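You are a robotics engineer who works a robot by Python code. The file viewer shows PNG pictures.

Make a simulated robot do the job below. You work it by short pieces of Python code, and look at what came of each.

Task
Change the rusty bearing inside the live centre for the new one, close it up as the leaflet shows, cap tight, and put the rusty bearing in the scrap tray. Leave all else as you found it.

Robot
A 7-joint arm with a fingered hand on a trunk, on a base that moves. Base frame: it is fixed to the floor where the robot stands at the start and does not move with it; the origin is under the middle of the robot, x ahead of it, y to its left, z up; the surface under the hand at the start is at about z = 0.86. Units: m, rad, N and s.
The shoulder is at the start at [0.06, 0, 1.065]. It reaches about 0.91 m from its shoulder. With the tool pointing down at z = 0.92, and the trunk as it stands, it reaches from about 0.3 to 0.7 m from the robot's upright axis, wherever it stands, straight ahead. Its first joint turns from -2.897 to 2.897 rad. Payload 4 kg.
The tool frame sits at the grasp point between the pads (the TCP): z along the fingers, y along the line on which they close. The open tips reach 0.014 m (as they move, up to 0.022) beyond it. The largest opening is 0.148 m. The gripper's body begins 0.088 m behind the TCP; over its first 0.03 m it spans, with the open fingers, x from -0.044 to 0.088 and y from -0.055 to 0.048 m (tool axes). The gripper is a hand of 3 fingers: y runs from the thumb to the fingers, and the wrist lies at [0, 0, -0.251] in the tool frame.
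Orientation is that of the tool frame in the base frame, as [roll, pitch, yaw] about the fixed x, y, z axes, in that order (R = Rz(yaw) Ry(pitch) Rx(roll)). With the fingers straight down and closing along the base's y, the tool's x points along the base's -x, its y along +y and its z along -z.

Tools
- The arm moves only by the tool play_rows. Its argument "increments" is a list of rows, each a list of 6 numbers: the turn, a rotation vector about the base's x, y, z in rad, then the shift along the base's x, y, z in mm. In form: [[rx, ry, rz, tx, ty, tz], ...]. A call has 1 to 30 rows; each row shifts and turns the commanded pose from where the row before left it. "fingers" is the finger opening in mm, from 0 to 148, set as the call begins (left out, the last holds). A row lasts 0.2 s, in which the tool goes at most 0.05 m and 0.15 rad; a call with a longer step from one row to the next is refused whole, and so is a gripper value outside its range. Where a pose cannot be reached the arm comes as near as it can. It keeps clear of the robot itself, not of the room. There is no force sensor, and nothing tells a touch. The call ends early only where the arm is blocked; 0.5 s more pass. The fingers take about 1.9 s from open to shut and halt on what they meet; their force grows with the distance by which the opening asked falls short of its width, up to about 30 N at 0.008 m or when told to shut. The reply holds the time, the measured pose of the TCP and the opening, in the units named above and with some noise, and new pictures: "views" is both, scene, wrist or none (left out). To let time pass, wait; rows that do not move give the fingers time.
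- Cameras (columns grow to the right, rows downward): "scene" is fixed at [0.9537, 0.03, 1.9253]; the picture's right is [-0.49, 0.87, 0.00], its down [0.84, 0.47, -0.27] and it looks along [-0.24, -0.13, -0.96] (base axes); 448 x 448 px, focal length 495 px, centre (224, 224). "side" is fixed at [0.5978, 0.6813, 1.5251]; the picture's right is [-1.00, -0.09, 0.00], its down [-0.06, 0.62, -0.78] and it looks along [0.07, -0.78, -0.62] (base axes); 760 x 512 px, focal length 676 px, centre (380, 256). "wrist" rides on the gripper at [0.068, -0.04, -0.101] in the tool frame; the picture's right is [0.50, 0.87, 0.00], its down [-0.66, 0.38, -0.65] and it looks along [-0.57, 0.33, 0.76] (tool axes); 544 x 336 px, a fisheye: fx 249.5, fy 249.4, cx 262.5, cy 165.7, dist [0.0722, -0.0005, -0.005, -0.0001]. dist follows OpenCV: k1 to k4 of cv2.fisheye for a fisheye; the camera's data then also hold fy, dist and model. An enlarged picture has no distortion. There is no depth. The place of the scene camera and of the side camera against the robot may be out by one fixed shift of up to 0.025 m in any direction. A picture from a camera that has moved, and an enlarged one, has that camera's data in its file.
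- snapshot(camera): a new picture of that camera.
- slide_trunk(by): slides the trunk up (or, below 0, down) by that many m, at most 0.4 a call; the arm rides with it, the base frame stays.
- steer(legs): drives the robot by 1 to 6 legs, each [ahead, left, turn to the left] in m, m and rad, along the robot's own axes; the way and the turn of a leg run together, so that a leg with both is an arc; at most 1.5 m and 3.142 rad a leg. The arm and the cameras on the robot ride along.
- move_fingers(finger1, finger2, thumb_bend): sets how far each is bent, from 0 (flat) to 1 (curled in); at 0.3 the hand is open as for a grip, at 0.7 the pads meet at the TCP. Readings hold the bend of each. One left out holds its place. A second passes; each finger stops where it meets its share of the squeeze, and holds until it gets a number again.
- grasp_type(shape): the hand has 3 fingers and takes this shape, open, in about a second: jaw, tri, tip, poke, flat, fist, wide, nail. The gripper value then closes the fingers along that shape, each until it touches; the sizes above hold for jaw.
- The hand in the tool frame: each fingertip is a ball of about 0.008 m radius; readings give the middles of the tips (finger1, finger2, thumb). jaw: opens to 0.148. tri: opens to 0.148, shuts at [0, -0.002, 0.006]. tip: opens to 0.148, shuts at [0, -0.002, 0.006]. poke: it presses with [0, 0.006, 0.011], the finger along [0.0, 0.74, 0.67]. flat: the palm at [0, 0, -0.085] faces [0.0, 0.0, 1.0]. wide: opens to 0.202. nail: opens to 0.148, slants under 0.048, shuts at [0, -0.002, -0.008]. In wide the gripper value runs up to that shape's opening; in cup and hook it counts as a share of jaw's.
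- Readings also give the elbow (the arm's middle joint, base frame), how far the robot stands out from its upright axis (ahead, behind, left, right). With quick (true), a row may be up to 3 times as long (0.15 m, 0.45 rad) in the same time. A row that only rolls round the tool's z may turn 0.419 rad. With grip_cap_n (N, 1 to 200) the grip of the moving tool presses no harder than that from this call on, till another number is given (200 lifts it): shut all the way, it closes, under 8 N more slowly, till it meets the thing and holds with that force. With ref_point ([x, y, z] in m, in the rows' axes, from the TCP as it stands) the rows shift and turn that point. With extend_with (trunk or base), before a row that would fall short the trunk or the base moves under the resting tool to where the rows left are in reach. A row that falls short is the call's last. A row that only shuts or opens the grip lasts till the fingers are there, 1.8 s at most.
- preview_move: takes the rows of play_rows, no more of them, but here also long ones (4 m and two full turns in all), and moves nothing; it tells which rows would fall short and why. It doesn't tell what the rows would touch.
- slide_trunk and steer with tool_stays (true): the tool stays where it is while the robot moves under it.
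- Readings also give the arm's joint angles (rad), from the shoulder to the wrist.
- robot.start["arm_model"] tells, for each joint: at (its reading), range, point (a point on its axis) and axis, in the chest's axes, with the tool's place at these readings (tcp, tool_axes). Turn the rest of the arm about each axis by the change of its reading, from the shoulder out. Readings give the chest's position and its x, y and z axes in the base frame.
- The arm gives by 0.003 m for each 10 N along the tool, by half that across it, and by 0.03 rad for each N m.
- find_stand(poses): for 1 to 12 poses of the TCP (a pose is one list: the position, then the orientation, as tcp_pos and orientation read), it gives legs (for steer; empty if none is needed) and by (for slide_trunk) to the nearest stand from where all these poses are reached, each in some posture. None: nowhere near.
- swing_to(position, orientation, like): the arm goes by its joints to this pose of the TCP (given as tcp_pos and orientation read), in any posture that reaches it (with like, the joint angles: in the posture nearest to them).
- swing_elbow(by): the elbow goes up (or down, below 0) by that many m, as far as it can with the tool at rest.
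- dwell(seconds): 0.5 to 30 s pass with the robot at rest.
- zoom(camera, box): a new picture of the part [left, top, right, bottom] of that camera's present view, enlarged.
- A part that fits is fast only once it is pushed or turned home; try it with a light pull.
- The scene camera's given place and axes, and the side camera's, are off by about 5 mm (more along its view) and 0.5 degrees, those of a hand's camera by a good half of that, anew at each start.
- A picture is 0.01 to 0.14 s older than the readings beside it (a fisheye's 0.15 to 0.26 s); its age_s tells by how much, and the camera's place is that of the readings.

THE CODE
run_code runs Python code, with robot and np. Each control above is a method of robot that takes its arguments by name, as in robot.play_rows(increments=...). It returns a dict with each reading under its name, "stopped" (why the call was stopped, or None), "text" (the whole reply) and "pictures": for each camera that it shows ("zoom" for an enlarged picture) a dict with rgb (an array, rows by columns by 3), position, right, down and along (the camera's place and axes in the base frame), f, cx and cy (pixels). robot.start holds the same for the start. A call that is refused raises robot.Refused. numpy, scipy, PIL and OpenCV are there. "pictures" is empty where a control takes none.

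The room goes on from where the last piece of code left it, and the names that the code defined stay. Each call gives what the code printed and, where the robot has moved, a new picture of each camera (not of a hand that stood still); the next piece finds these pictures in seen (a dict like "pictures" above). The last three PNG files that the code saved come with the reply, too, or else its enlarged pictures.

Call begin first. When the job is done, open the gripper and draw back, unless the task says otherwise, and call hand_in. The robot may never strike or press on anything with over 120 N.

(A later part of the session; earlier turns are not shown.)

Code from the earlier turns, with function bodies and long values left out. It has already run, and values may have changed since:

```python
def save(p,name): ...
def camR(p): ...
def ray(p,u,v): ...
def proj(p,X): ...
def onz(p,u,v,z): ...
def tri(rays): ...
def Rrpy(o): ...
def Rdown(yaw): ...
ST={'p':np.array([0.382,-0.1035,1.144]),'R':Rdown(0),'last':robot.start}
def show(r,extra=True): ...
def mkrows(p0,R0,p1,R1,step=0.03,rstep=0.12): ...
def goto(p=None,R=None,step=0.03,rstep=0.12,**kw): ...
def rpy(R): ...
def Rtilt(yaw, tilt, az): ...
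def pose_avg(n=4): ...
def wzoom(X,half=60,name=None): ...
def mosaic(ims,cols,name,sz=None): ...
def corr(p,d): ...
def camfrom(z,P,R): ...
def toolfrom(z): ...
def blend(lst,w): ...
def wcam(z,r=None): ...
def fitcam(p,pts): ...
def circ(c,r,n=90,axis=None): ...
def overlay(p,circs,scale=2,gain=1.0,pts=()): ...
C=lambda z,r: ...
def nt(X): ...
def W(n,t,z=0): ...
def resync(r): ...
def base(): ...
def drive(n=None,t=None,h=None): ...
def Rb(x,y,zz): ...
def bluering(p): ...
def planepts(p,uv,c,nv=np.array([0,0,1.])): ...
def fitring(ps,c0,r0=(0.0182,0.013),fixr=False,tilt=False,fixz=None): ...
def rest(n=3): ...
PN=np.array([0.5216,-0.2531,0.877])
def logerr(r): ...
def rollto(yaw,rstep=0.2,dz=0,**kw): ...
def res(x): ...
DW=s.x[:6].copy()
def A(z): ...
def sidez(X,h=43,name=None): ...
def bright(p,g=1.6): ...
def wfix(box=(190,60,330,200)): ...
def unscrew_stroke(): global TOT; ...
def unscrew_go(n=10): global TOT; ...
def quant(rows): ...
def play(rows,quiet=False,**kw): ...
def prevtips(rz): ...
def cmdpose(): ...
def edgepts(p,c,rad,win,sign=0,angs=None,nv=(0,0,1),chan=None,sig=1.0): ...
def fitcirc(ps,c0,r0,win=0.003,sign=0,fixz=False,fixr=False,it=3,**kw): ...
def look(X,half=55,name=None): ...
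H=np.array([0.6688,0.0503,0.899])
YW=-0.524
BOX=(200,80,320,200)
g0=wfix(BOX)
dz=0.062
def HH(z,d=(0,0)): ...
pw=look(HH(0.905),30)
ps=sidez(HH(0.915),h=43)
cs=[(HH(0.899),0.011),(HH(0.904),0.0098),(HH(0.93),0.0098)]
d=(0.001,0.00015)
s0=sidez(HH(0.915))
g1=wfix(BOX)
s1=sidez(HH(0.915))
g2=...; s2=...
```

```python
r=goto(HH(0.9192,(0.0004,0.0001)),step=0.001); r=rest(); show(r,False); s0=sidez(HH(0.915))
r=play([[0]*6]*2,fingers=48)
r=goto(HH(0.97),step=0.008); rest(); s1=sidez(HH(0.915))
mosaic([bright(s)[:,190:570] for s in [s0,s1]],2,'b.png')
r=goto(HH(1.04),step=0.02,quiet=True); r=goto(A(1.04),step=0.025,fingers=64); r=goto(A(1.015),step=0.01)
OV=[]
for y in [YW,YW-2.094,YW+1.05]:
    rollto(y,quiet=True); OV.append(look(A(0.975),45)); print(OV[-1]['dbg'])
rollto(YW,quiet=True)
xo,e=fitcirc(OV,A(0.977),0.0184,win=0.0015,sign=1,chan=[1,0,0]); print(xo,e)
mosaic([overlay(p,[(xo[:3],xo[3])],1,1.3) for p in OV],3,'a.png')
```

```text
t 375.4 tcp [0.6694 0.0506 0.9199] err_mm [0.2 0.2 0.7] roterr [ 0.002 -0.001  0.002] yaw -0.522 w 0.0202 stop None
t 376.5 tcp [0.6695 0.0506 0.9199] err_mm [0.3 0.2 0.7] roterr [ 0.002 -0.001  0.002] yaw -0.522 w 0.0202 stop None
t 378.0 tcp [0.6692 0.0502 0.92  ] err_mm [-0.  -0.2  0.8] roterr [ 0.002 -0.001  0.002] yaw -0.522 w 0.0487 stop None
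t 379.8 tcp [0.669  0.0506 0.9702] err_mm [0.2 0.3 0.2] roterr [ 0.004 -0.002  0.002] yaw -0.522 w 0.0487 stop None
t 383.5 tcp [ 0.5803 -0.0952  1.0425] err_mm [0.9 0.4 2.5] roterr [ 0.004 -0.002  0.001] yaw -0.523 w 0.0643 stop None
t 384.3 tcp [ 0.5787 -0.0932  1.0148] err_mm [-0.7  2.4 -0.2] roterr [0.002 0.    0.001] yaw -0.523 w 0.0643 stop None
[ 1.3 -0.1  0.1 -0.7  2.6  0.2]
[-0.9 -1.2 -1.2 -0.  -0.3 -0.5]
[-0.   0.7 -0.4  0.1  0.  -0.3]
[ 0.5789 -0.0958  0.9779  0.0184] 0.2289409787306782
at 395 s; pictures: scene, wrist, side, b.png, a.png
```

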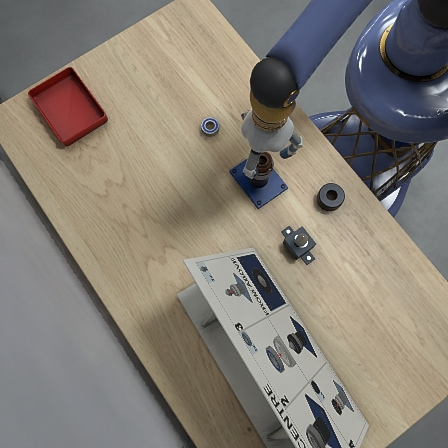

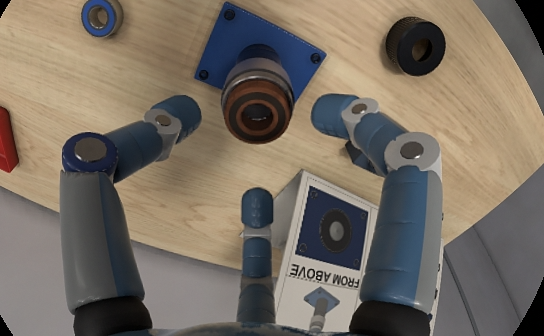

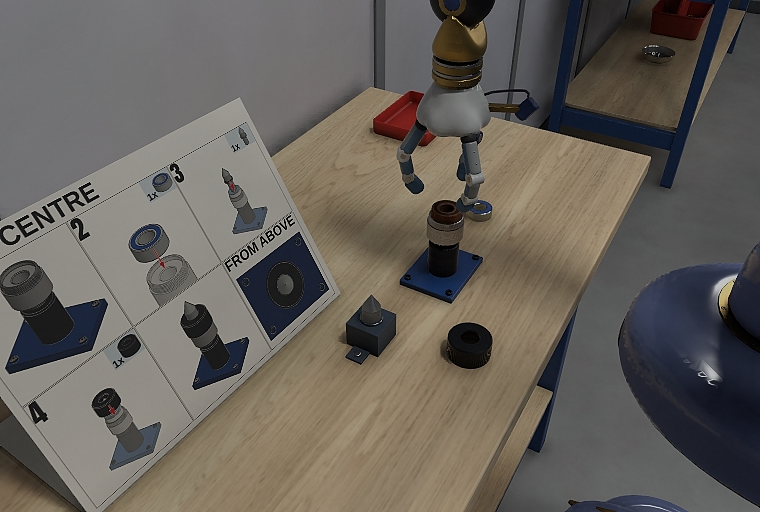

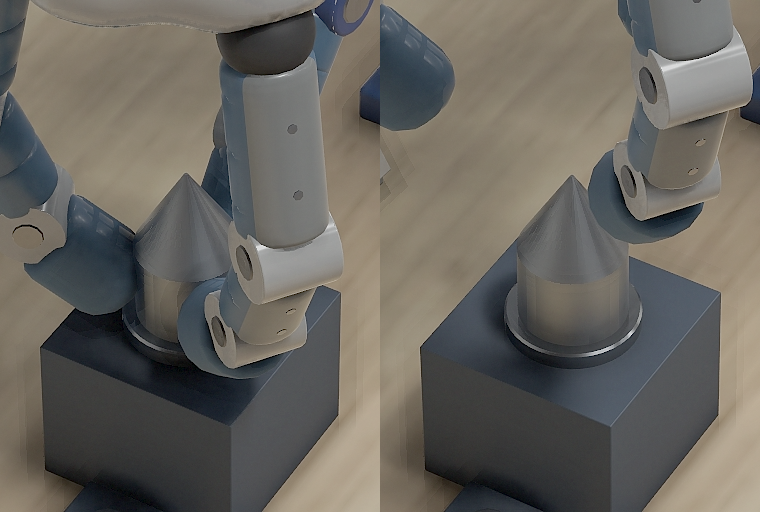

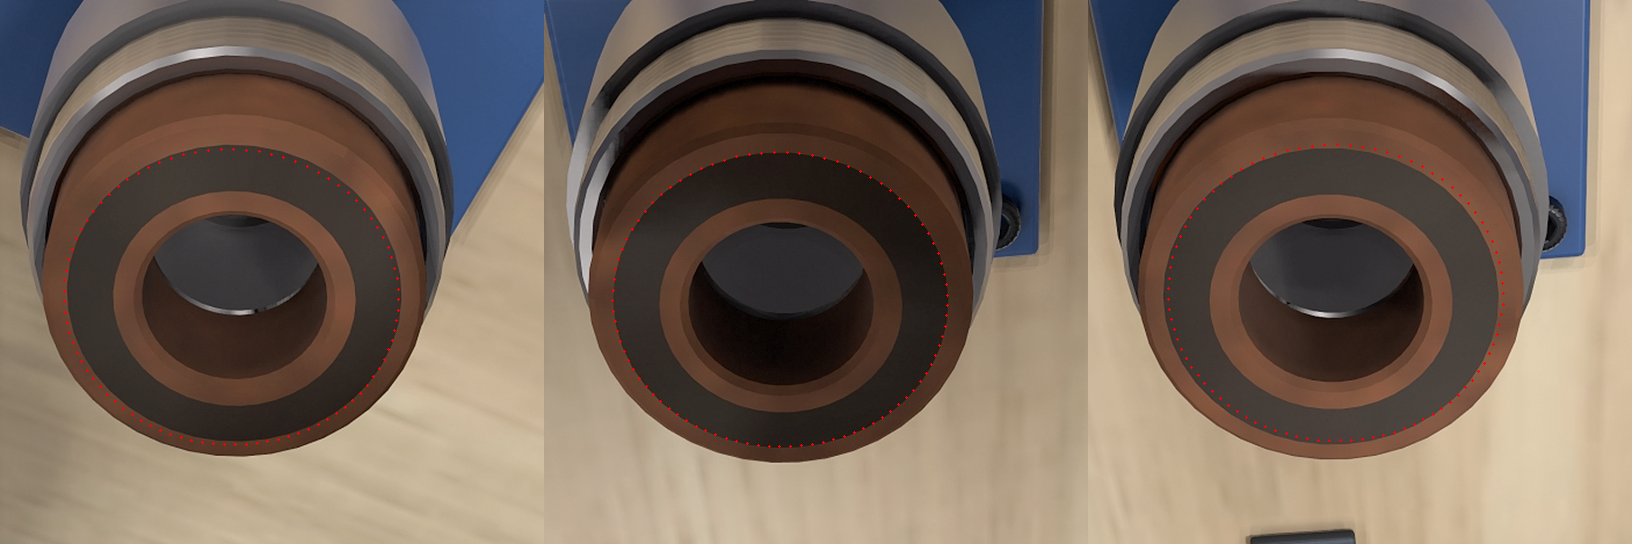

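```python
r=goto(A(0.99)+[-0.0002,0,0],step=0.008,fingers=58); r=goto(A(0.9802)+[-0.0002,0,0],step=0.003)
r=play([[0]*6]*2,fingers=0,grip_cap_n=15); print(r['fingertips'])
BOX2=(195,85,325,215)
g0=wfix(BOX2); s0=sidez(A(0.975))
r=goto(ST['p']+[0,0,0.004],step=0.001); g1=wfix(BOX2); s1=sidez(A(0.975)); show(ST['last'],False)
mosaic([bright(s,1.3) for s in (g0,g1)],2,'a.png'); mosaic([bright(s) for s in [s0,s1]],2,'b.png')
```

```text
t 395.8 tcp [ 0.5793 -0.0959  0.9906] err_mm [ 0.1 -0.3  0.6] roterr [0.003 0.003 0.002] yaw -0.522 w 0.0575 stop None
t 396.8 tcp [ 0.5777 -0.096   0.9806] err_mm [-1.5 -0.4  0.4] roterr [0.002 0.001 0.002] yaw -0.522 w 0.0577 stop None
t 398.3 tcp [ 0.5776 -0.096   0.9804] err_mm [-1.6 -0.4  0.2] roterr [0.002 0.001 0.002] yaw -0.522 w 0.0387 stop None
[[0.0219, 0.0131, 0.0064], [-0.0235, 0.0125, 0.0049], [0.0003, -0.0254, 0.0047]]
t 400.1 tcp [ 0.5788 -0.0962  0.9836] err_mm [-0.4 -0.6 -0.6] roterr [0.002 0.001 0.002] yaw -0.522 w 0.0377 stop None
t 400.8 tcp [ 0.5788 -0.0962  0.9834] err_mm [-0.4 -0.6 -0.8] roterr [0.002 0.001 0.002] yaw -0.522 w 0.0377 stop None
at 401 s; pictures: scene, wrist, side, a.png, b.png
```

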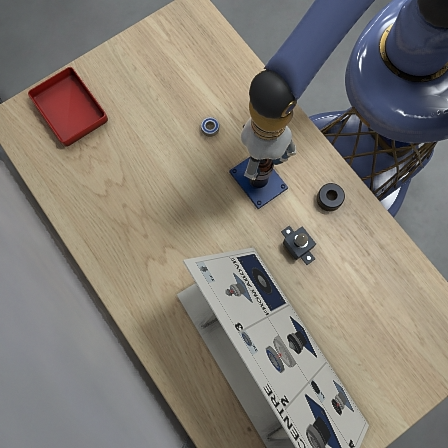

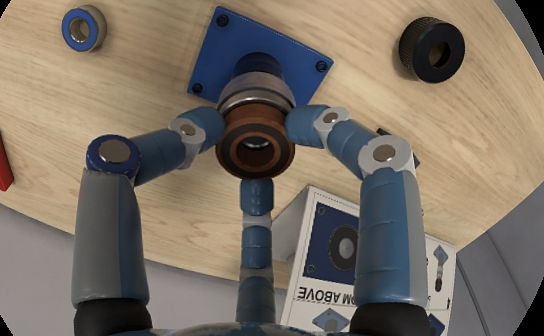

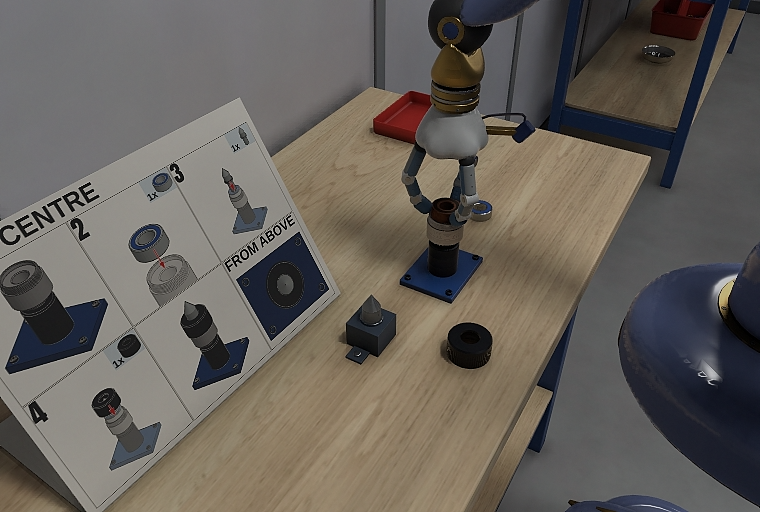

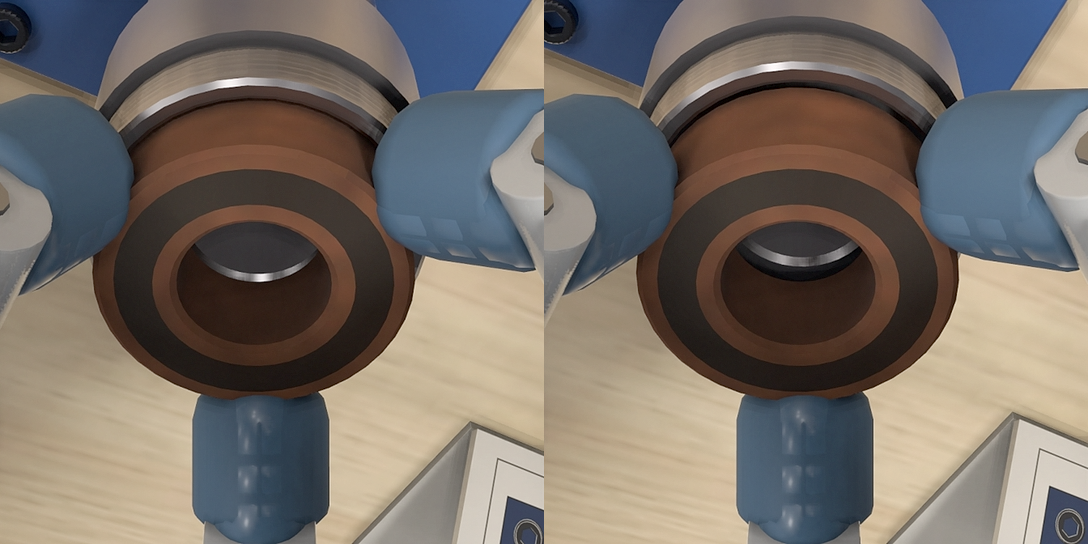

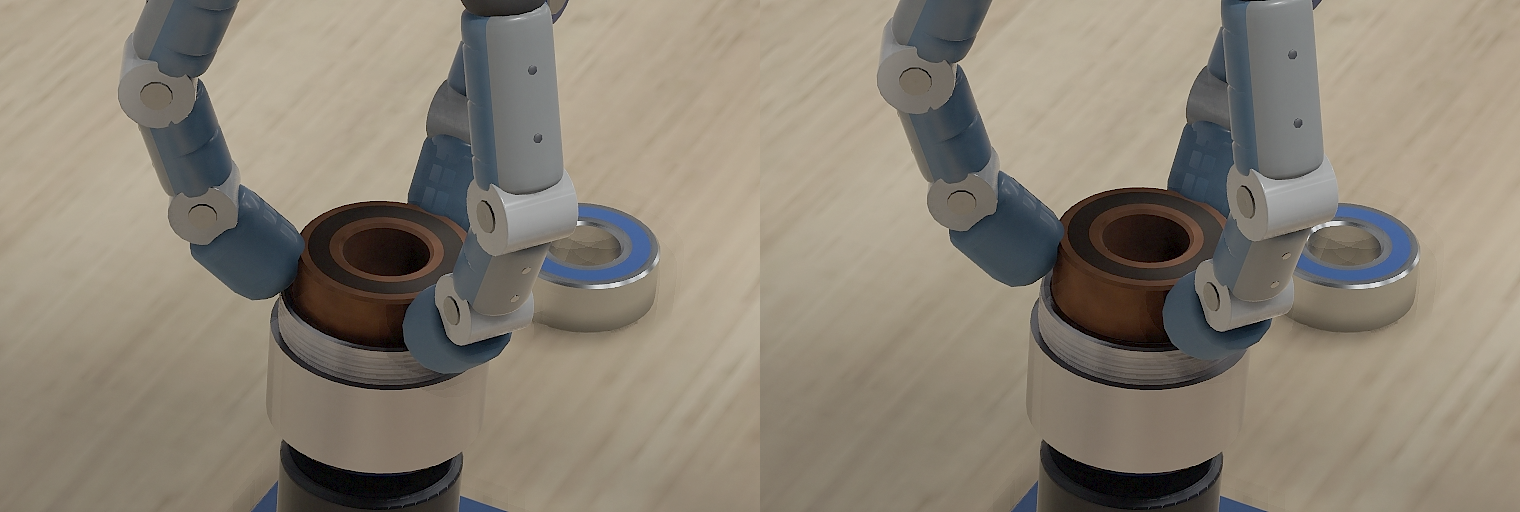

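```python
r=goto(A(0.992),step=0.002,quiet=True); r=goto(A(1.02),step=0.008); g1=wfix(BOX2)
PO=W(0.47,0.01,0.879)
r=goto([PO[0],PO[1],1.02],step=0.02,quiet=True); rollto(0.0,quiet=True)
r=goto([PO[0],PO[1],0.895],step=0.02,quiet=True); r=goto([PO[0],PO[1],0.8785],step=0.002); r=rest(); show(r)
r=play([[0]*6]*2,fingers=62)
r=goto([PO[0],PO[1],0.93],step=0.012); p=look(PO,50); save(p,'a.png')
print(fitcirc([p],[PO[0],PO[1],0.877],0.0184,win=0.002,sign=1,chan=[1,0,0],fixz=True),PO)
r=goto([PO[0],PO[1],1.02],step=0.025,quiet=True); rollto(YW,quiet=True); r=goto(A(1.02),step=0.025); r=goto(A(1.0),step=0.01)
EV=[]
for y in [YW,YW-2.094,YW+1.05]:
    rollto(y,quiet=True); EV.append(look(A(0.965),45)); print(EV[-1]['dbg'])
rollto(YW,quiet=True)
cs=[C(0.9665,0.022),C(0.9665,0.0237),C(0.961,0.011)]
mosaic([overlay(p,cs,1,1.3) for p in EV],3,'b.png'); s_empty=sidez(A(0.975)); save(overlay(s_empty,cs,2,1.5)[300:900,400:1100],'c.png')
```

```text
t 403.3 tcp [ 0.5796 -0.0956  1.0199] err_mm [ 0.2  0.  -0.1] roterr [0.002 0.001 0.002] yaw -0.522 w 0.0383 stop None
t 411.3 tcp [ 0.4307 -0.1892  0.8792] err_mm [ 0.3 -0.   0.7] roterr [-0.002  0.004 -0.001] yaw -0.001 w 0.0384 stop None
t 411.9 tcp [ 0.4307 -0.1892  0.8792] err_mm [ 0.3 -0.   0.7] roterr [-0.002  0.004  0.001] yaw 0.001 w 0.0384 stop None
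   q [0.442, 0.51, 0.079, 2.201, -0.101, 0.438, -2.281]
t 413.5 tcp [ 0.4306 -0.1891  0.8792] err_mm [0.2 0.1 0.7] roterr [-0.002  0.004 -0.001] yaw -0.001 w 0.0618 stop None
t 415.0 tcp [ 0.4299 -0.1896  0.9306] err_mm [-0.5 -0.4  0.6] roterr [-0.002  0.004 -0.001] yaw -0.001 w 0.0619 stop None
(array([ 0.4307, -0.1902,  0.877 ,  0.0184]), 0.022694600435945622) [ 0.4304 -0.1892  0.879 ]
t 420.2 tcp [ 0.5791 -0.095   1.02  ] err_mm [-0.3  0.6  0. ] roterr [0.002 0.001 0.002] yaw -0.522 w 0.0619 stop None
t 421.1 tcp [ 0.5792 -0.0955  0.9998] err_mm [-0.2  0.1 -0.2] roterr [0.002 0.001 0.002] yaw -0.522 w 0.0619 stop None
[-0.5  1.1 -0.2 -0.   0.  -0.2]
[-1.6  0.3 -0.5 -0.1  0.5 -0.5]
[-0.8 -0.  -0.8 -0.4  0.1 -0.3]
at 431 s; pictures: scene, wrist, side, a.png, b.png, c.png
```

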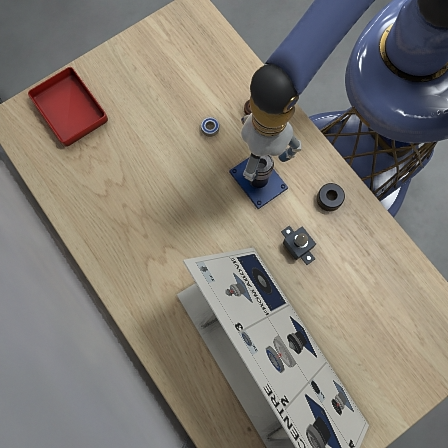

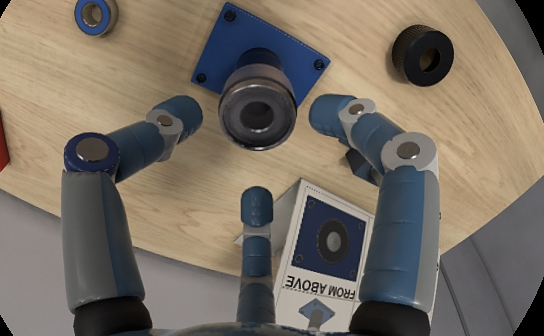

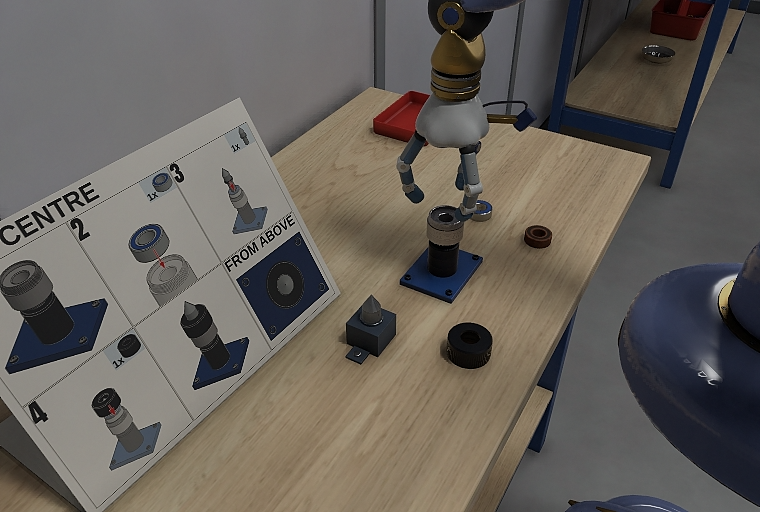

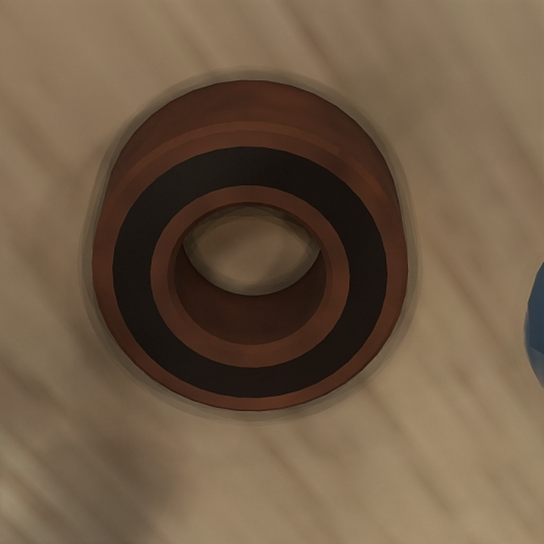

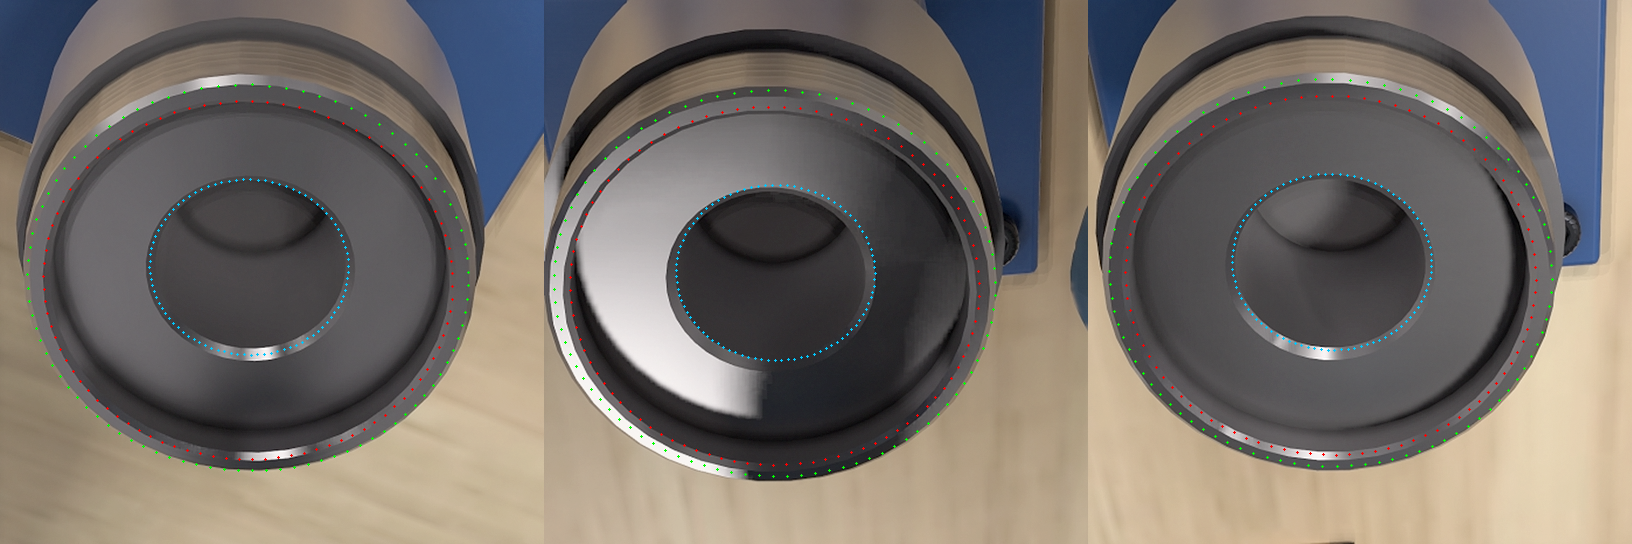

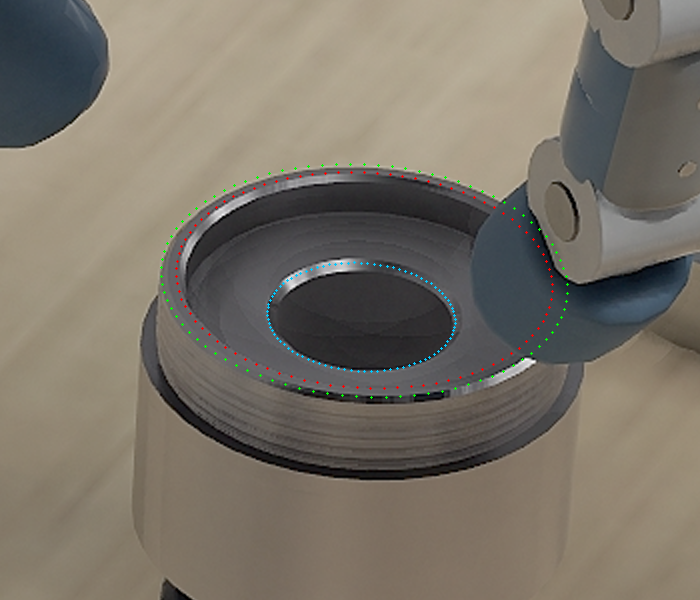

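```python
r=goto(A(1.03),step=0.015,quiet=True); r=goto([PN[0],PN[1],1.03],step=0.025,quiet=True); r=goto([PN[0],PN[1],0.915],step=0.02)
p=look(PN,50); xn,e=fitring([p],PN,fixz=0.8772); print(xn,e,p['dbg'])
r=goto([xn[0],xn[1],0.89],step=0.008,quiet=True); r=goto([xn[0],xn[1],0.8795],step=0.003)
p=look(PN,55); xn2,e=fitring([p['cmd']],PN,r0=(0.0184,0.01335),fixr=True); print(xn2,e,p['dbg'],xn2[:3]-ST['p'])
```

```text
t 435.7 tcp [ 0.5209 -0.2532  0.9149] err_mm [-0.7 -0.1 -0.1] roterr [-0.     0.005  0.001] yaw -0.523 w 0.0619 stop None
[ 0.5211 -0.2537  0.8772  0.0184  0.0134 -0.     -0.    ] 0.06118526244249351 [-0.3  0.8  0.2 -0.9  0.   0.3]
t 438.8 tcp [ 0.5203 -0.2553  0.8795] err_mm [-0.8 -1.6  0. ] roterr [-0.001  0.004  0.001] yaw -0.523 w 0.0619 stop None
[ 0.5216 -0.2529  0.8781  0.0184  0.0134 -0.     -0.    ] 0.06882728250857702 [-0.9  0.5 -0.8 -0.8 -1.5  0.2] [ 0.0005  0.0008 -0.0014]
at 440 s; pictures: scene, wrist, side, 612_zoom.png, 617_zoom.png
```

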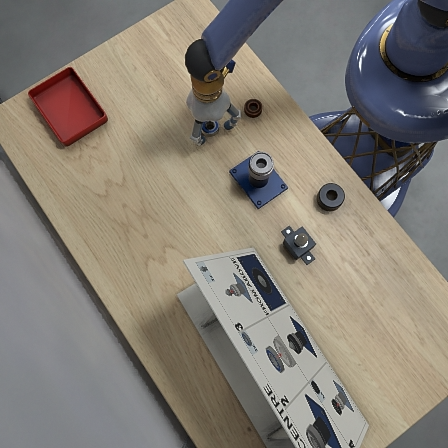

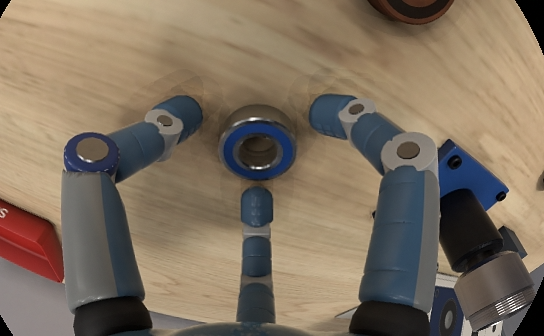

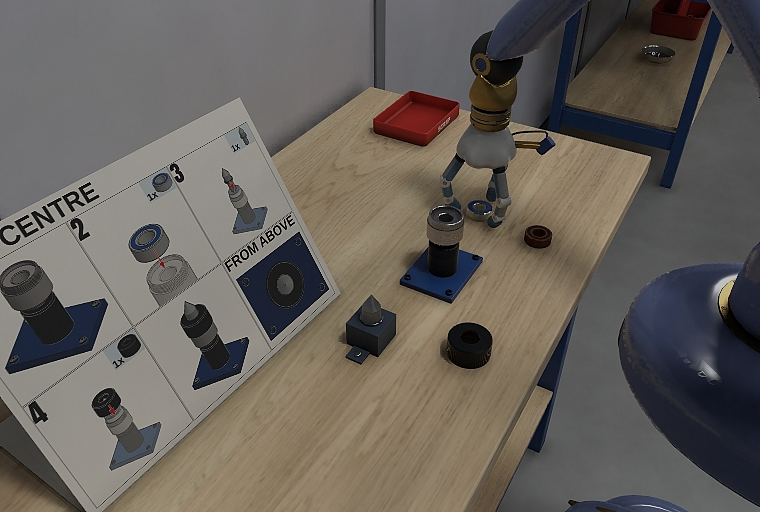

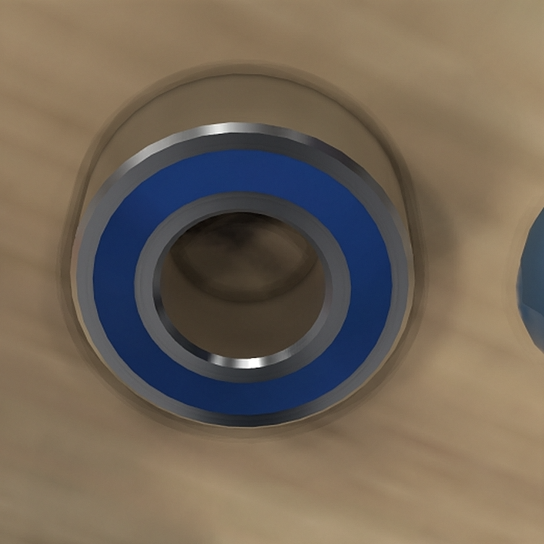

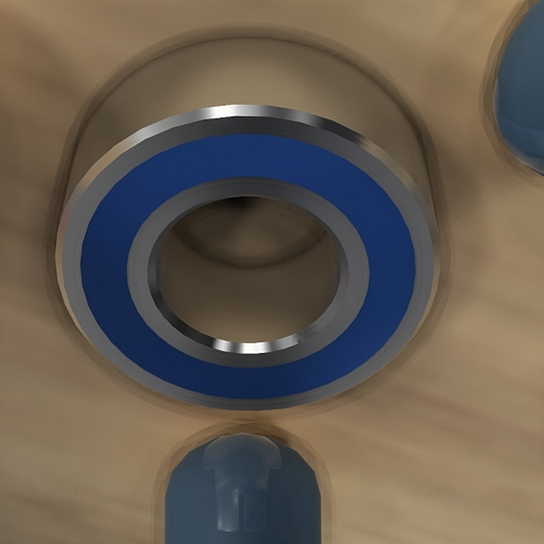

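```python
r=goto(ST['p']+[0.0003,0.0005,0.0006],quiet=True)
pre=wfix(BOX2); pre=corr(camfrom(pre,ST['p'],ST['R']),DW)
xa,e=fitring([pre],PN,r0=(0.0184,0.01335),fixr=True,tilt=True); print('free on table',xa[:3]-ST['p'],xa[5:],e)
r=play([[0]*6]*2,fingers=0,grip_cap_n=15)
r=goto(ST['p']+[0,0,0.012],step=0.003,quiet=True); r=goto([ST['p'][0],ST['p'][1],1.02],step=0.02,quiet=True); r=goto(A(1.02),step=0.02); 
gn=wfix(BOX2); gn=corr(camfrom(gn,ST['p'],ST['R']),DW)
xb,e=fitring([gn],ST['p'],r0=(0.0184,0.01335),fixr=True,tilt=True); print('in hand',xb[:3]-ST['p'],xb[5:],e)
go=corr(camfrom(g1,ST['p'],ST['R']),DW); print('old in hand',fitcirc([go],ST['p']-[0,0,0.003],0.0184,win=0.002,sign=1,chan=[1,0,0],fixr=True)[0][:3]-ST['p'])
mosaic([bright(s,1.3) for s in (g1,gn)],2,'a.png')
```

```text
free on table [ 0.0003 -0.0006 -0.0025] [-0.0058 -0.0004] 0.07374617580180787
t 442.3 tcp [ 0.5211 -0.2526  0.8802] err_mm [-0.3  0.6  0.1] roterr [-0.001  0.004  0.001] yaw -0.523 w 0.0377 stop None
t 447.7 tcp [ 0.5806 -0.0957  1.0189] err_mm [ 1.2 -0.1 -1.1] roterr [-0.002  0.004  0.001] yaw -0.523 w 0.0378 stop None
in hand [-0.0015 -0.0012  0.0008] [-0.0254 -0.0866] 1.0689512039385378
old in hand [-0.0001 -0.0009 -0.0006]
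at 448 s; pictures: scene, wrist, side, a.png
```

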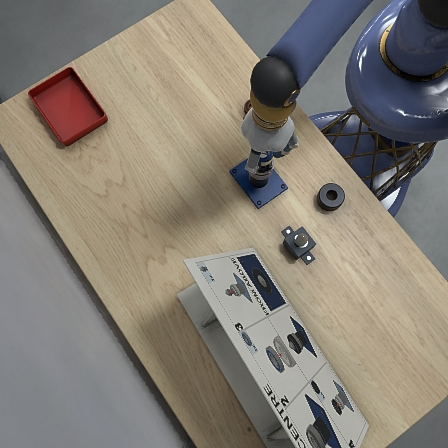

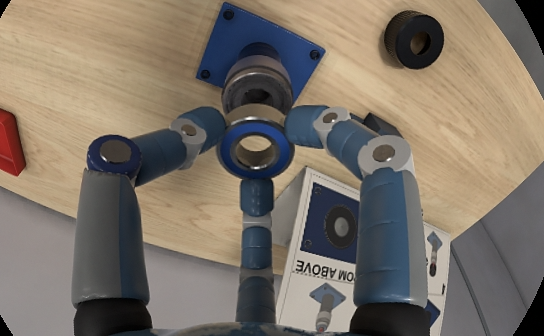

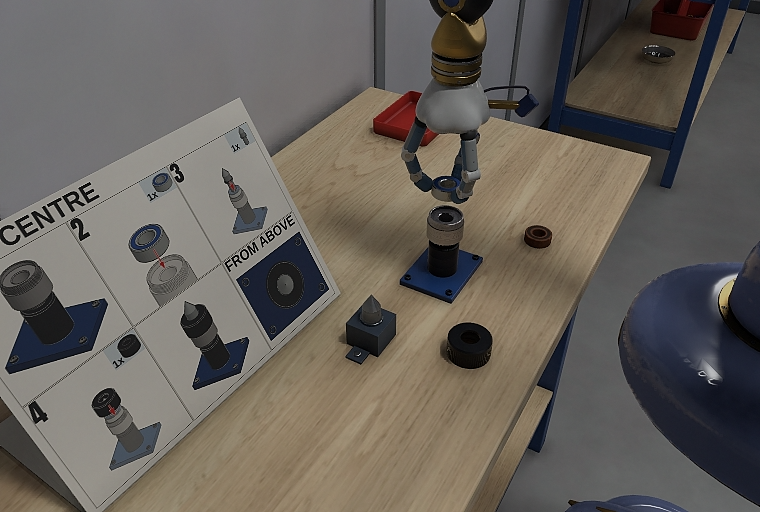

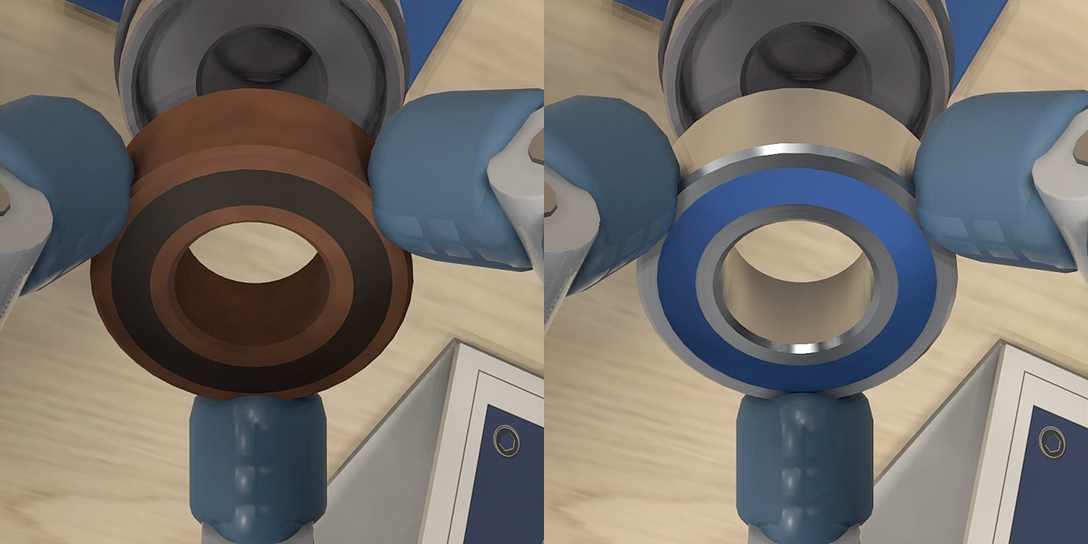

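```python
dB=np.array([-0.0001,0.0004,0])
r=goto(A(0.995)+dB,step=0.008,quiet=True); r=goto(A(0.9865)+dB,step=0.002)
gn=wfix(BOX2); ps=sidez(A(0.975))
xb,e=fitcirc([gn],ST['p']-[0,0,0.001],0.01335,win=0.0012,sign=-1,chan=[1,0,0],fixr=True); print(xb,e)
cs=[C(0.9665,0.0237),C(0.957,0.0265),(xb[:3],0.01335),(xb[:3]-[0,0,0.0155],0.021)]
save(overlay(gn,cs,2,1.3),'a.png'); save(overlay(ps,cs,2,1.5)[250:900,350:1150],'b.png')
```

```text
t 450.8 tcp [ 0.5806 -0.0951  0.9872] err_mm [1.3 0.1 0.7] roterr [-0.001  0.004  0.001] yaw -0.523 w 0.0378 stop None
[ 0.5802 -0.0963  0.9849  0.0134] 0.05350675684491789
at 452 s; pictures: scene, wrist, side, a.png, b.png
```

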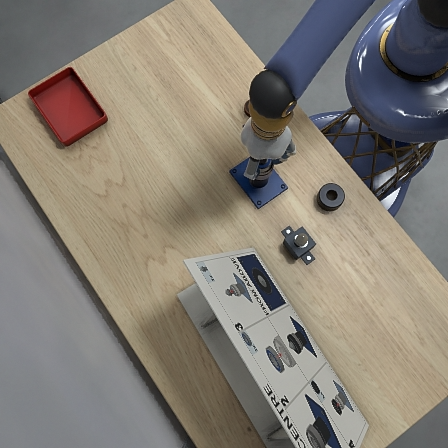

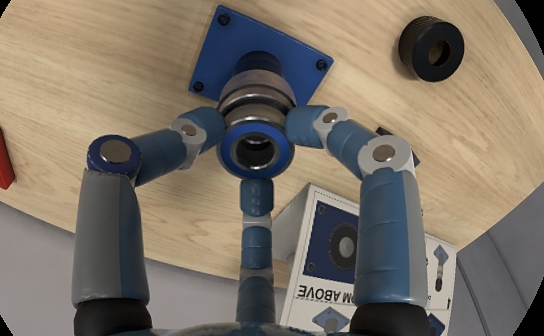

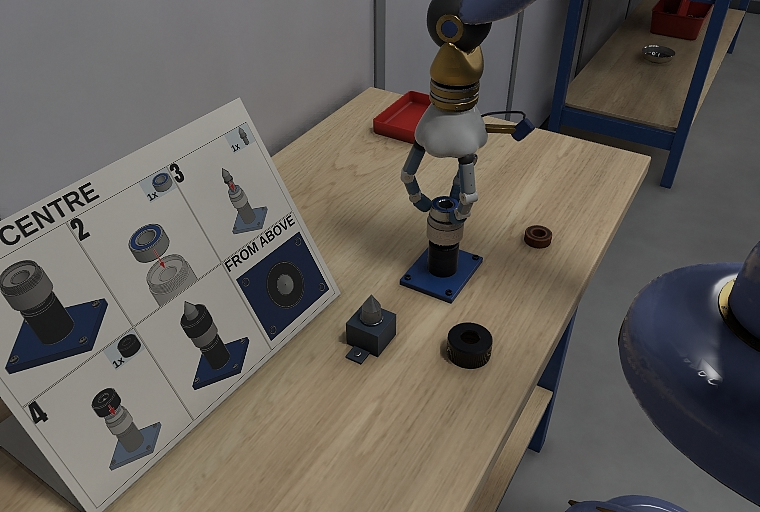

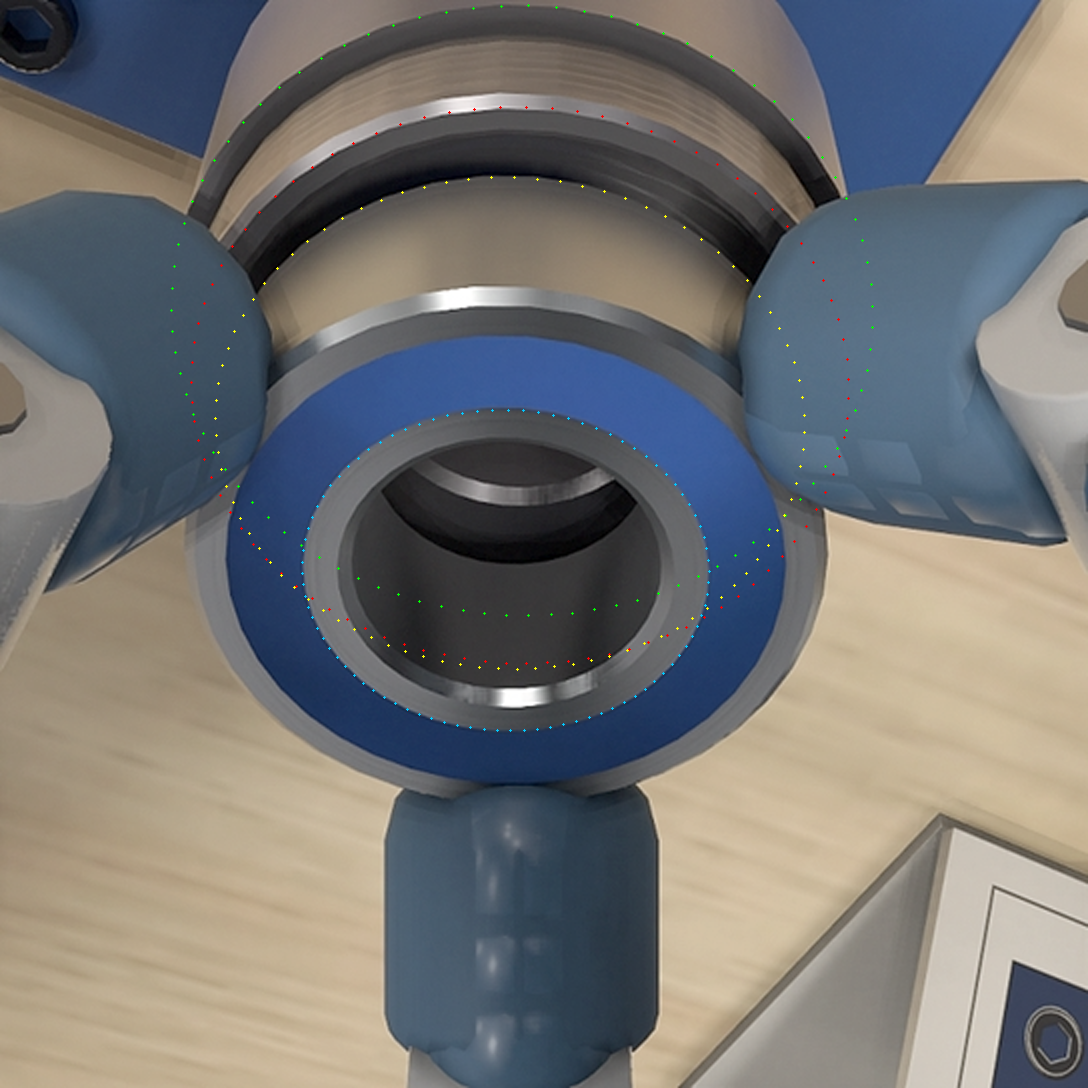

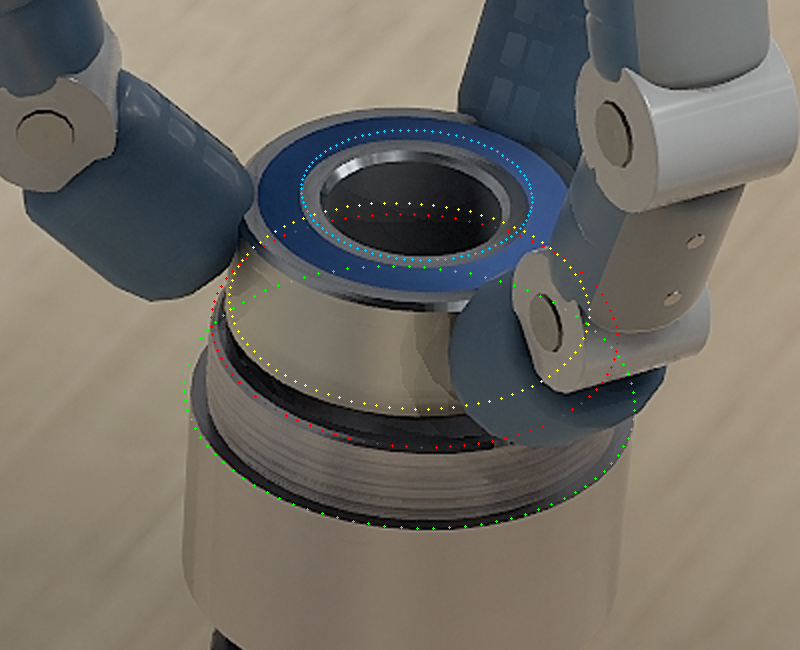

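```python
dB=dB+[-0.0005,0.0005,0]
r=goto(A(0.9865)+dB,quiet=True)
S=[];G=[]
for z in [0.9835,0.981,0.9785]:
    r=goto(A(z)+dB,step=0.0007,quiet=True); g=wfix(BOX2); show(ST['last'],False); G.append(g); S.append(sidez(A(0.975)))
    print(fitcirc([g],ST['p']-[0,0,0.001],0.01335,win=0.0012,sign=-1,chan=[1,0,0],fixr=True))
mosaic([bright(s,1.3) for s in G],3,'a.png'); mosaic([bright(s)[100:,190:570] for s in [s0]+S],4,'b.png')
```

```text
t 454.0 tcp [ 0.577  -0.0951  0.9833] err_mm [-1.8 -0.4 -0.2] roterr [-0.001  0.004  0.001] yaw -0.523 w 0.0378 stop None
(array([ 0.5785, -0.0957,  0.982 ,  0.0134]), 0.04204556371986978)
t 455.6 tcp [ 0.5808 -0.0946  0.9812] err_mm [2.  0.1 0.2] roterr [-0.001  0.004  0.001] yaw -0.523 w 0.0378 stop None
(array([ 0.5796, -0.0952,  0.9797,  0.0134]), 0.05396637466441895)
t 457.3 tcp [ 0.5776 -0.0947  0.9802] err_mm [-1.2 -0.   1.7] roterr [-0.002  0.004  0.001] yaw -0.523 w 0.0378 stop None
(array([ 0.579 , -0.0953,  0.9781,  0.0134]), 0.03913413839412079)
at 457 s; pictures: scene, wrist, side, a.png, b.png
```

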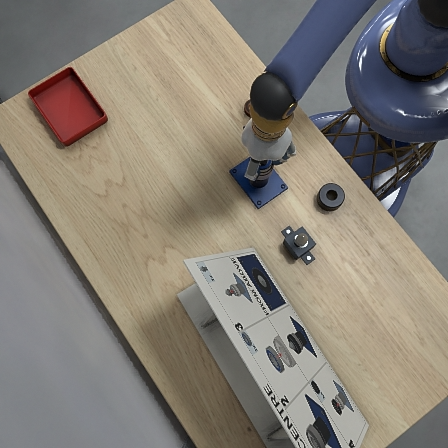

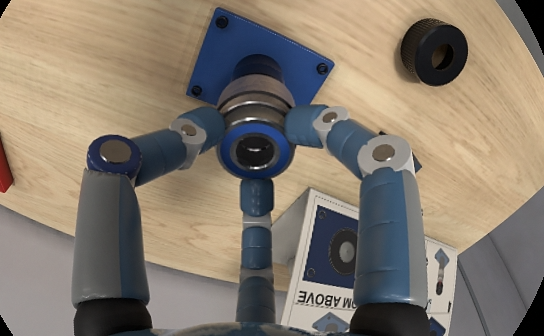

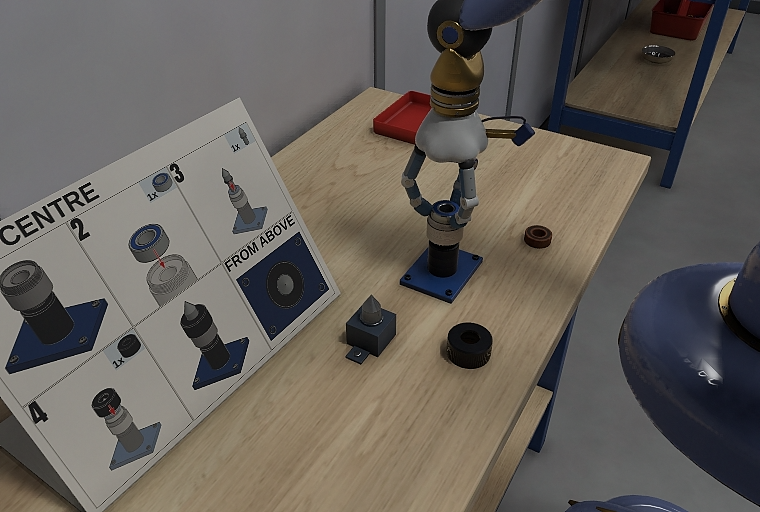

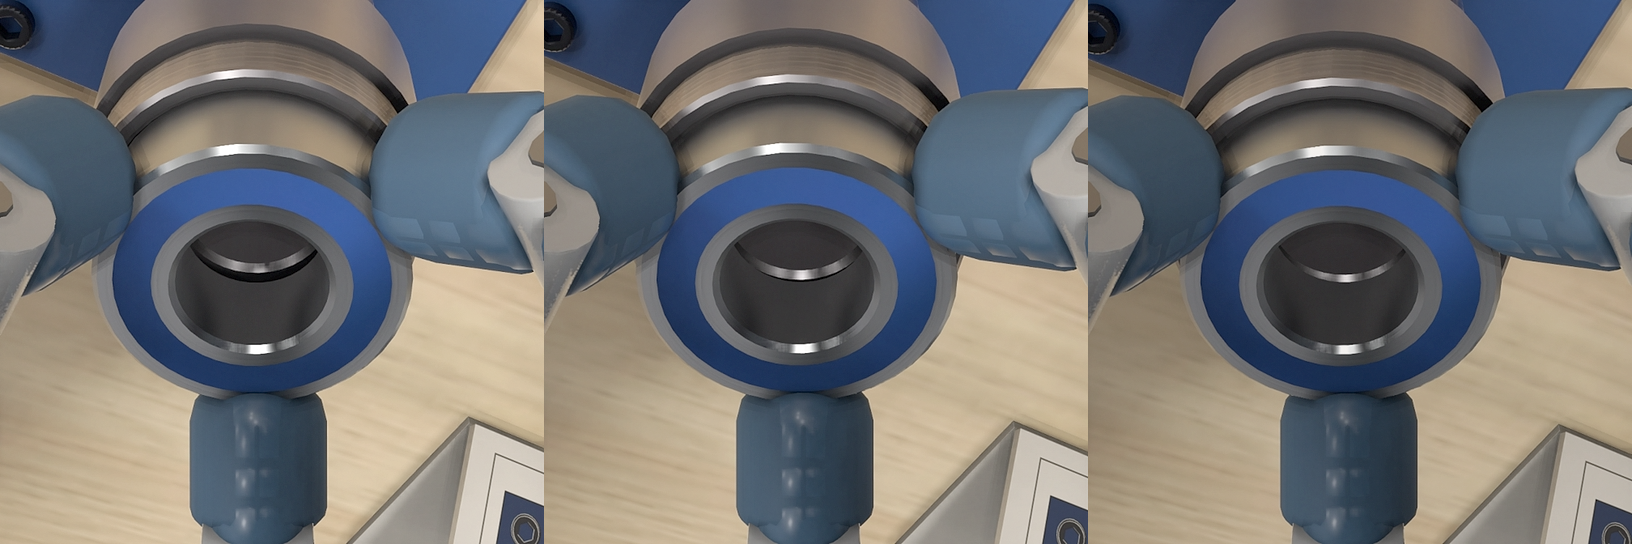

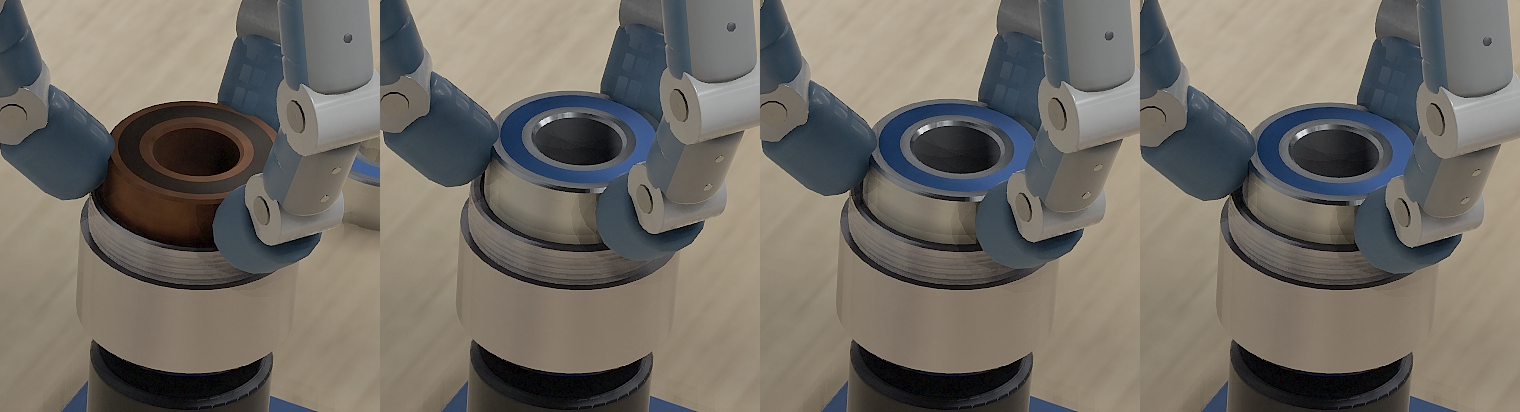

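```python
r=goto(A(0.977)+dB,step=0.0007); r=rest(); show(r,False)
r=goto(A(0.9795)+dB,step=0.001,quiet=True)
r=play([[0]*6]*2,fingers=58); r=goto(A(1.015),step=0.008)
NV=[]
for y in [YW,YW-2.094,YW+1.05]:
    rollto(y,quiet=True); NV.append(look(A(0.975),45)); print(NV[-1]['dbg'],fitring([NV[-1]],A(0.977),r0=(0.0184,0.01335),fixr=True,tilt=True))
rollto(YW,quiet=True); rest()
print(fitring(NV,A(0.977)))
mosaic([bright(p,1.3) for p in NV],3,'a.png'); s1=sidez(A(0.975)); mosaic([bright(s)[100:,190:570] for s in [s0,s1]],2,'b.png')
```

```text
t 458.0 tcp [ 0.5775 -0.0947  0.9799] err_mm [-1.3 -0.   2.9] roterr [-0.002  0.004  0.001] yaw -0.523 w 0.0388 stop None
t 458.7 tcp [ 0.5775 -0.0947  0.9798] err_mm [-1.3 -0.   2.8] roterr [-0.001  0.004  0.001] yaw -0.523 w 0.039 stop None
t 460.8 tcp [ 0.5776 -0.0947  0.9797] err_mm [-1.2 -0.   0.2] roterr [-0.001  0.004  0.001] yaw -0.523 w 0.0593 stop None
t 462.3 tcp [ 0.5798 -0.0963  1.0152] err_mm [ 0.4 -0.7  0.2] roterr [-0.001  0.004  0.001] yaw -0.523 w 0.0594 stop None
[-0.6  0.8 -0.9  0.4 -0.6  0. ] (array([ 0.5796, -0.0951,  0.9782,  0.0184,  0.0133, -0.0064, -0.0002]), np.float64(0.042297035752013934))
[-0.4  0.  -1.5  0.6  1.2 -0.6] (array([ 0.5795, -0.0957,  0.9774,  0.0184,  0.0134, -0.0013,  0.0077]), np.float64(0.09874645538299716))
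[-1.5  1.   0.5  0.4  0.8 -0.4] (array([ 0.5797, -0.0956,  0.9781,  0.0184,  0.0133, -0.0033, -0.0021]), np.float64(0.06381220264895762))
(array([ 0.5797, -0.0953,  0.9778,  0.0184,  0.0134, -0.    , -0.    ]), np.float64(0.14093114354754133))
at 473 s; pictures: scene, wrist, side, a.png, b.png
```

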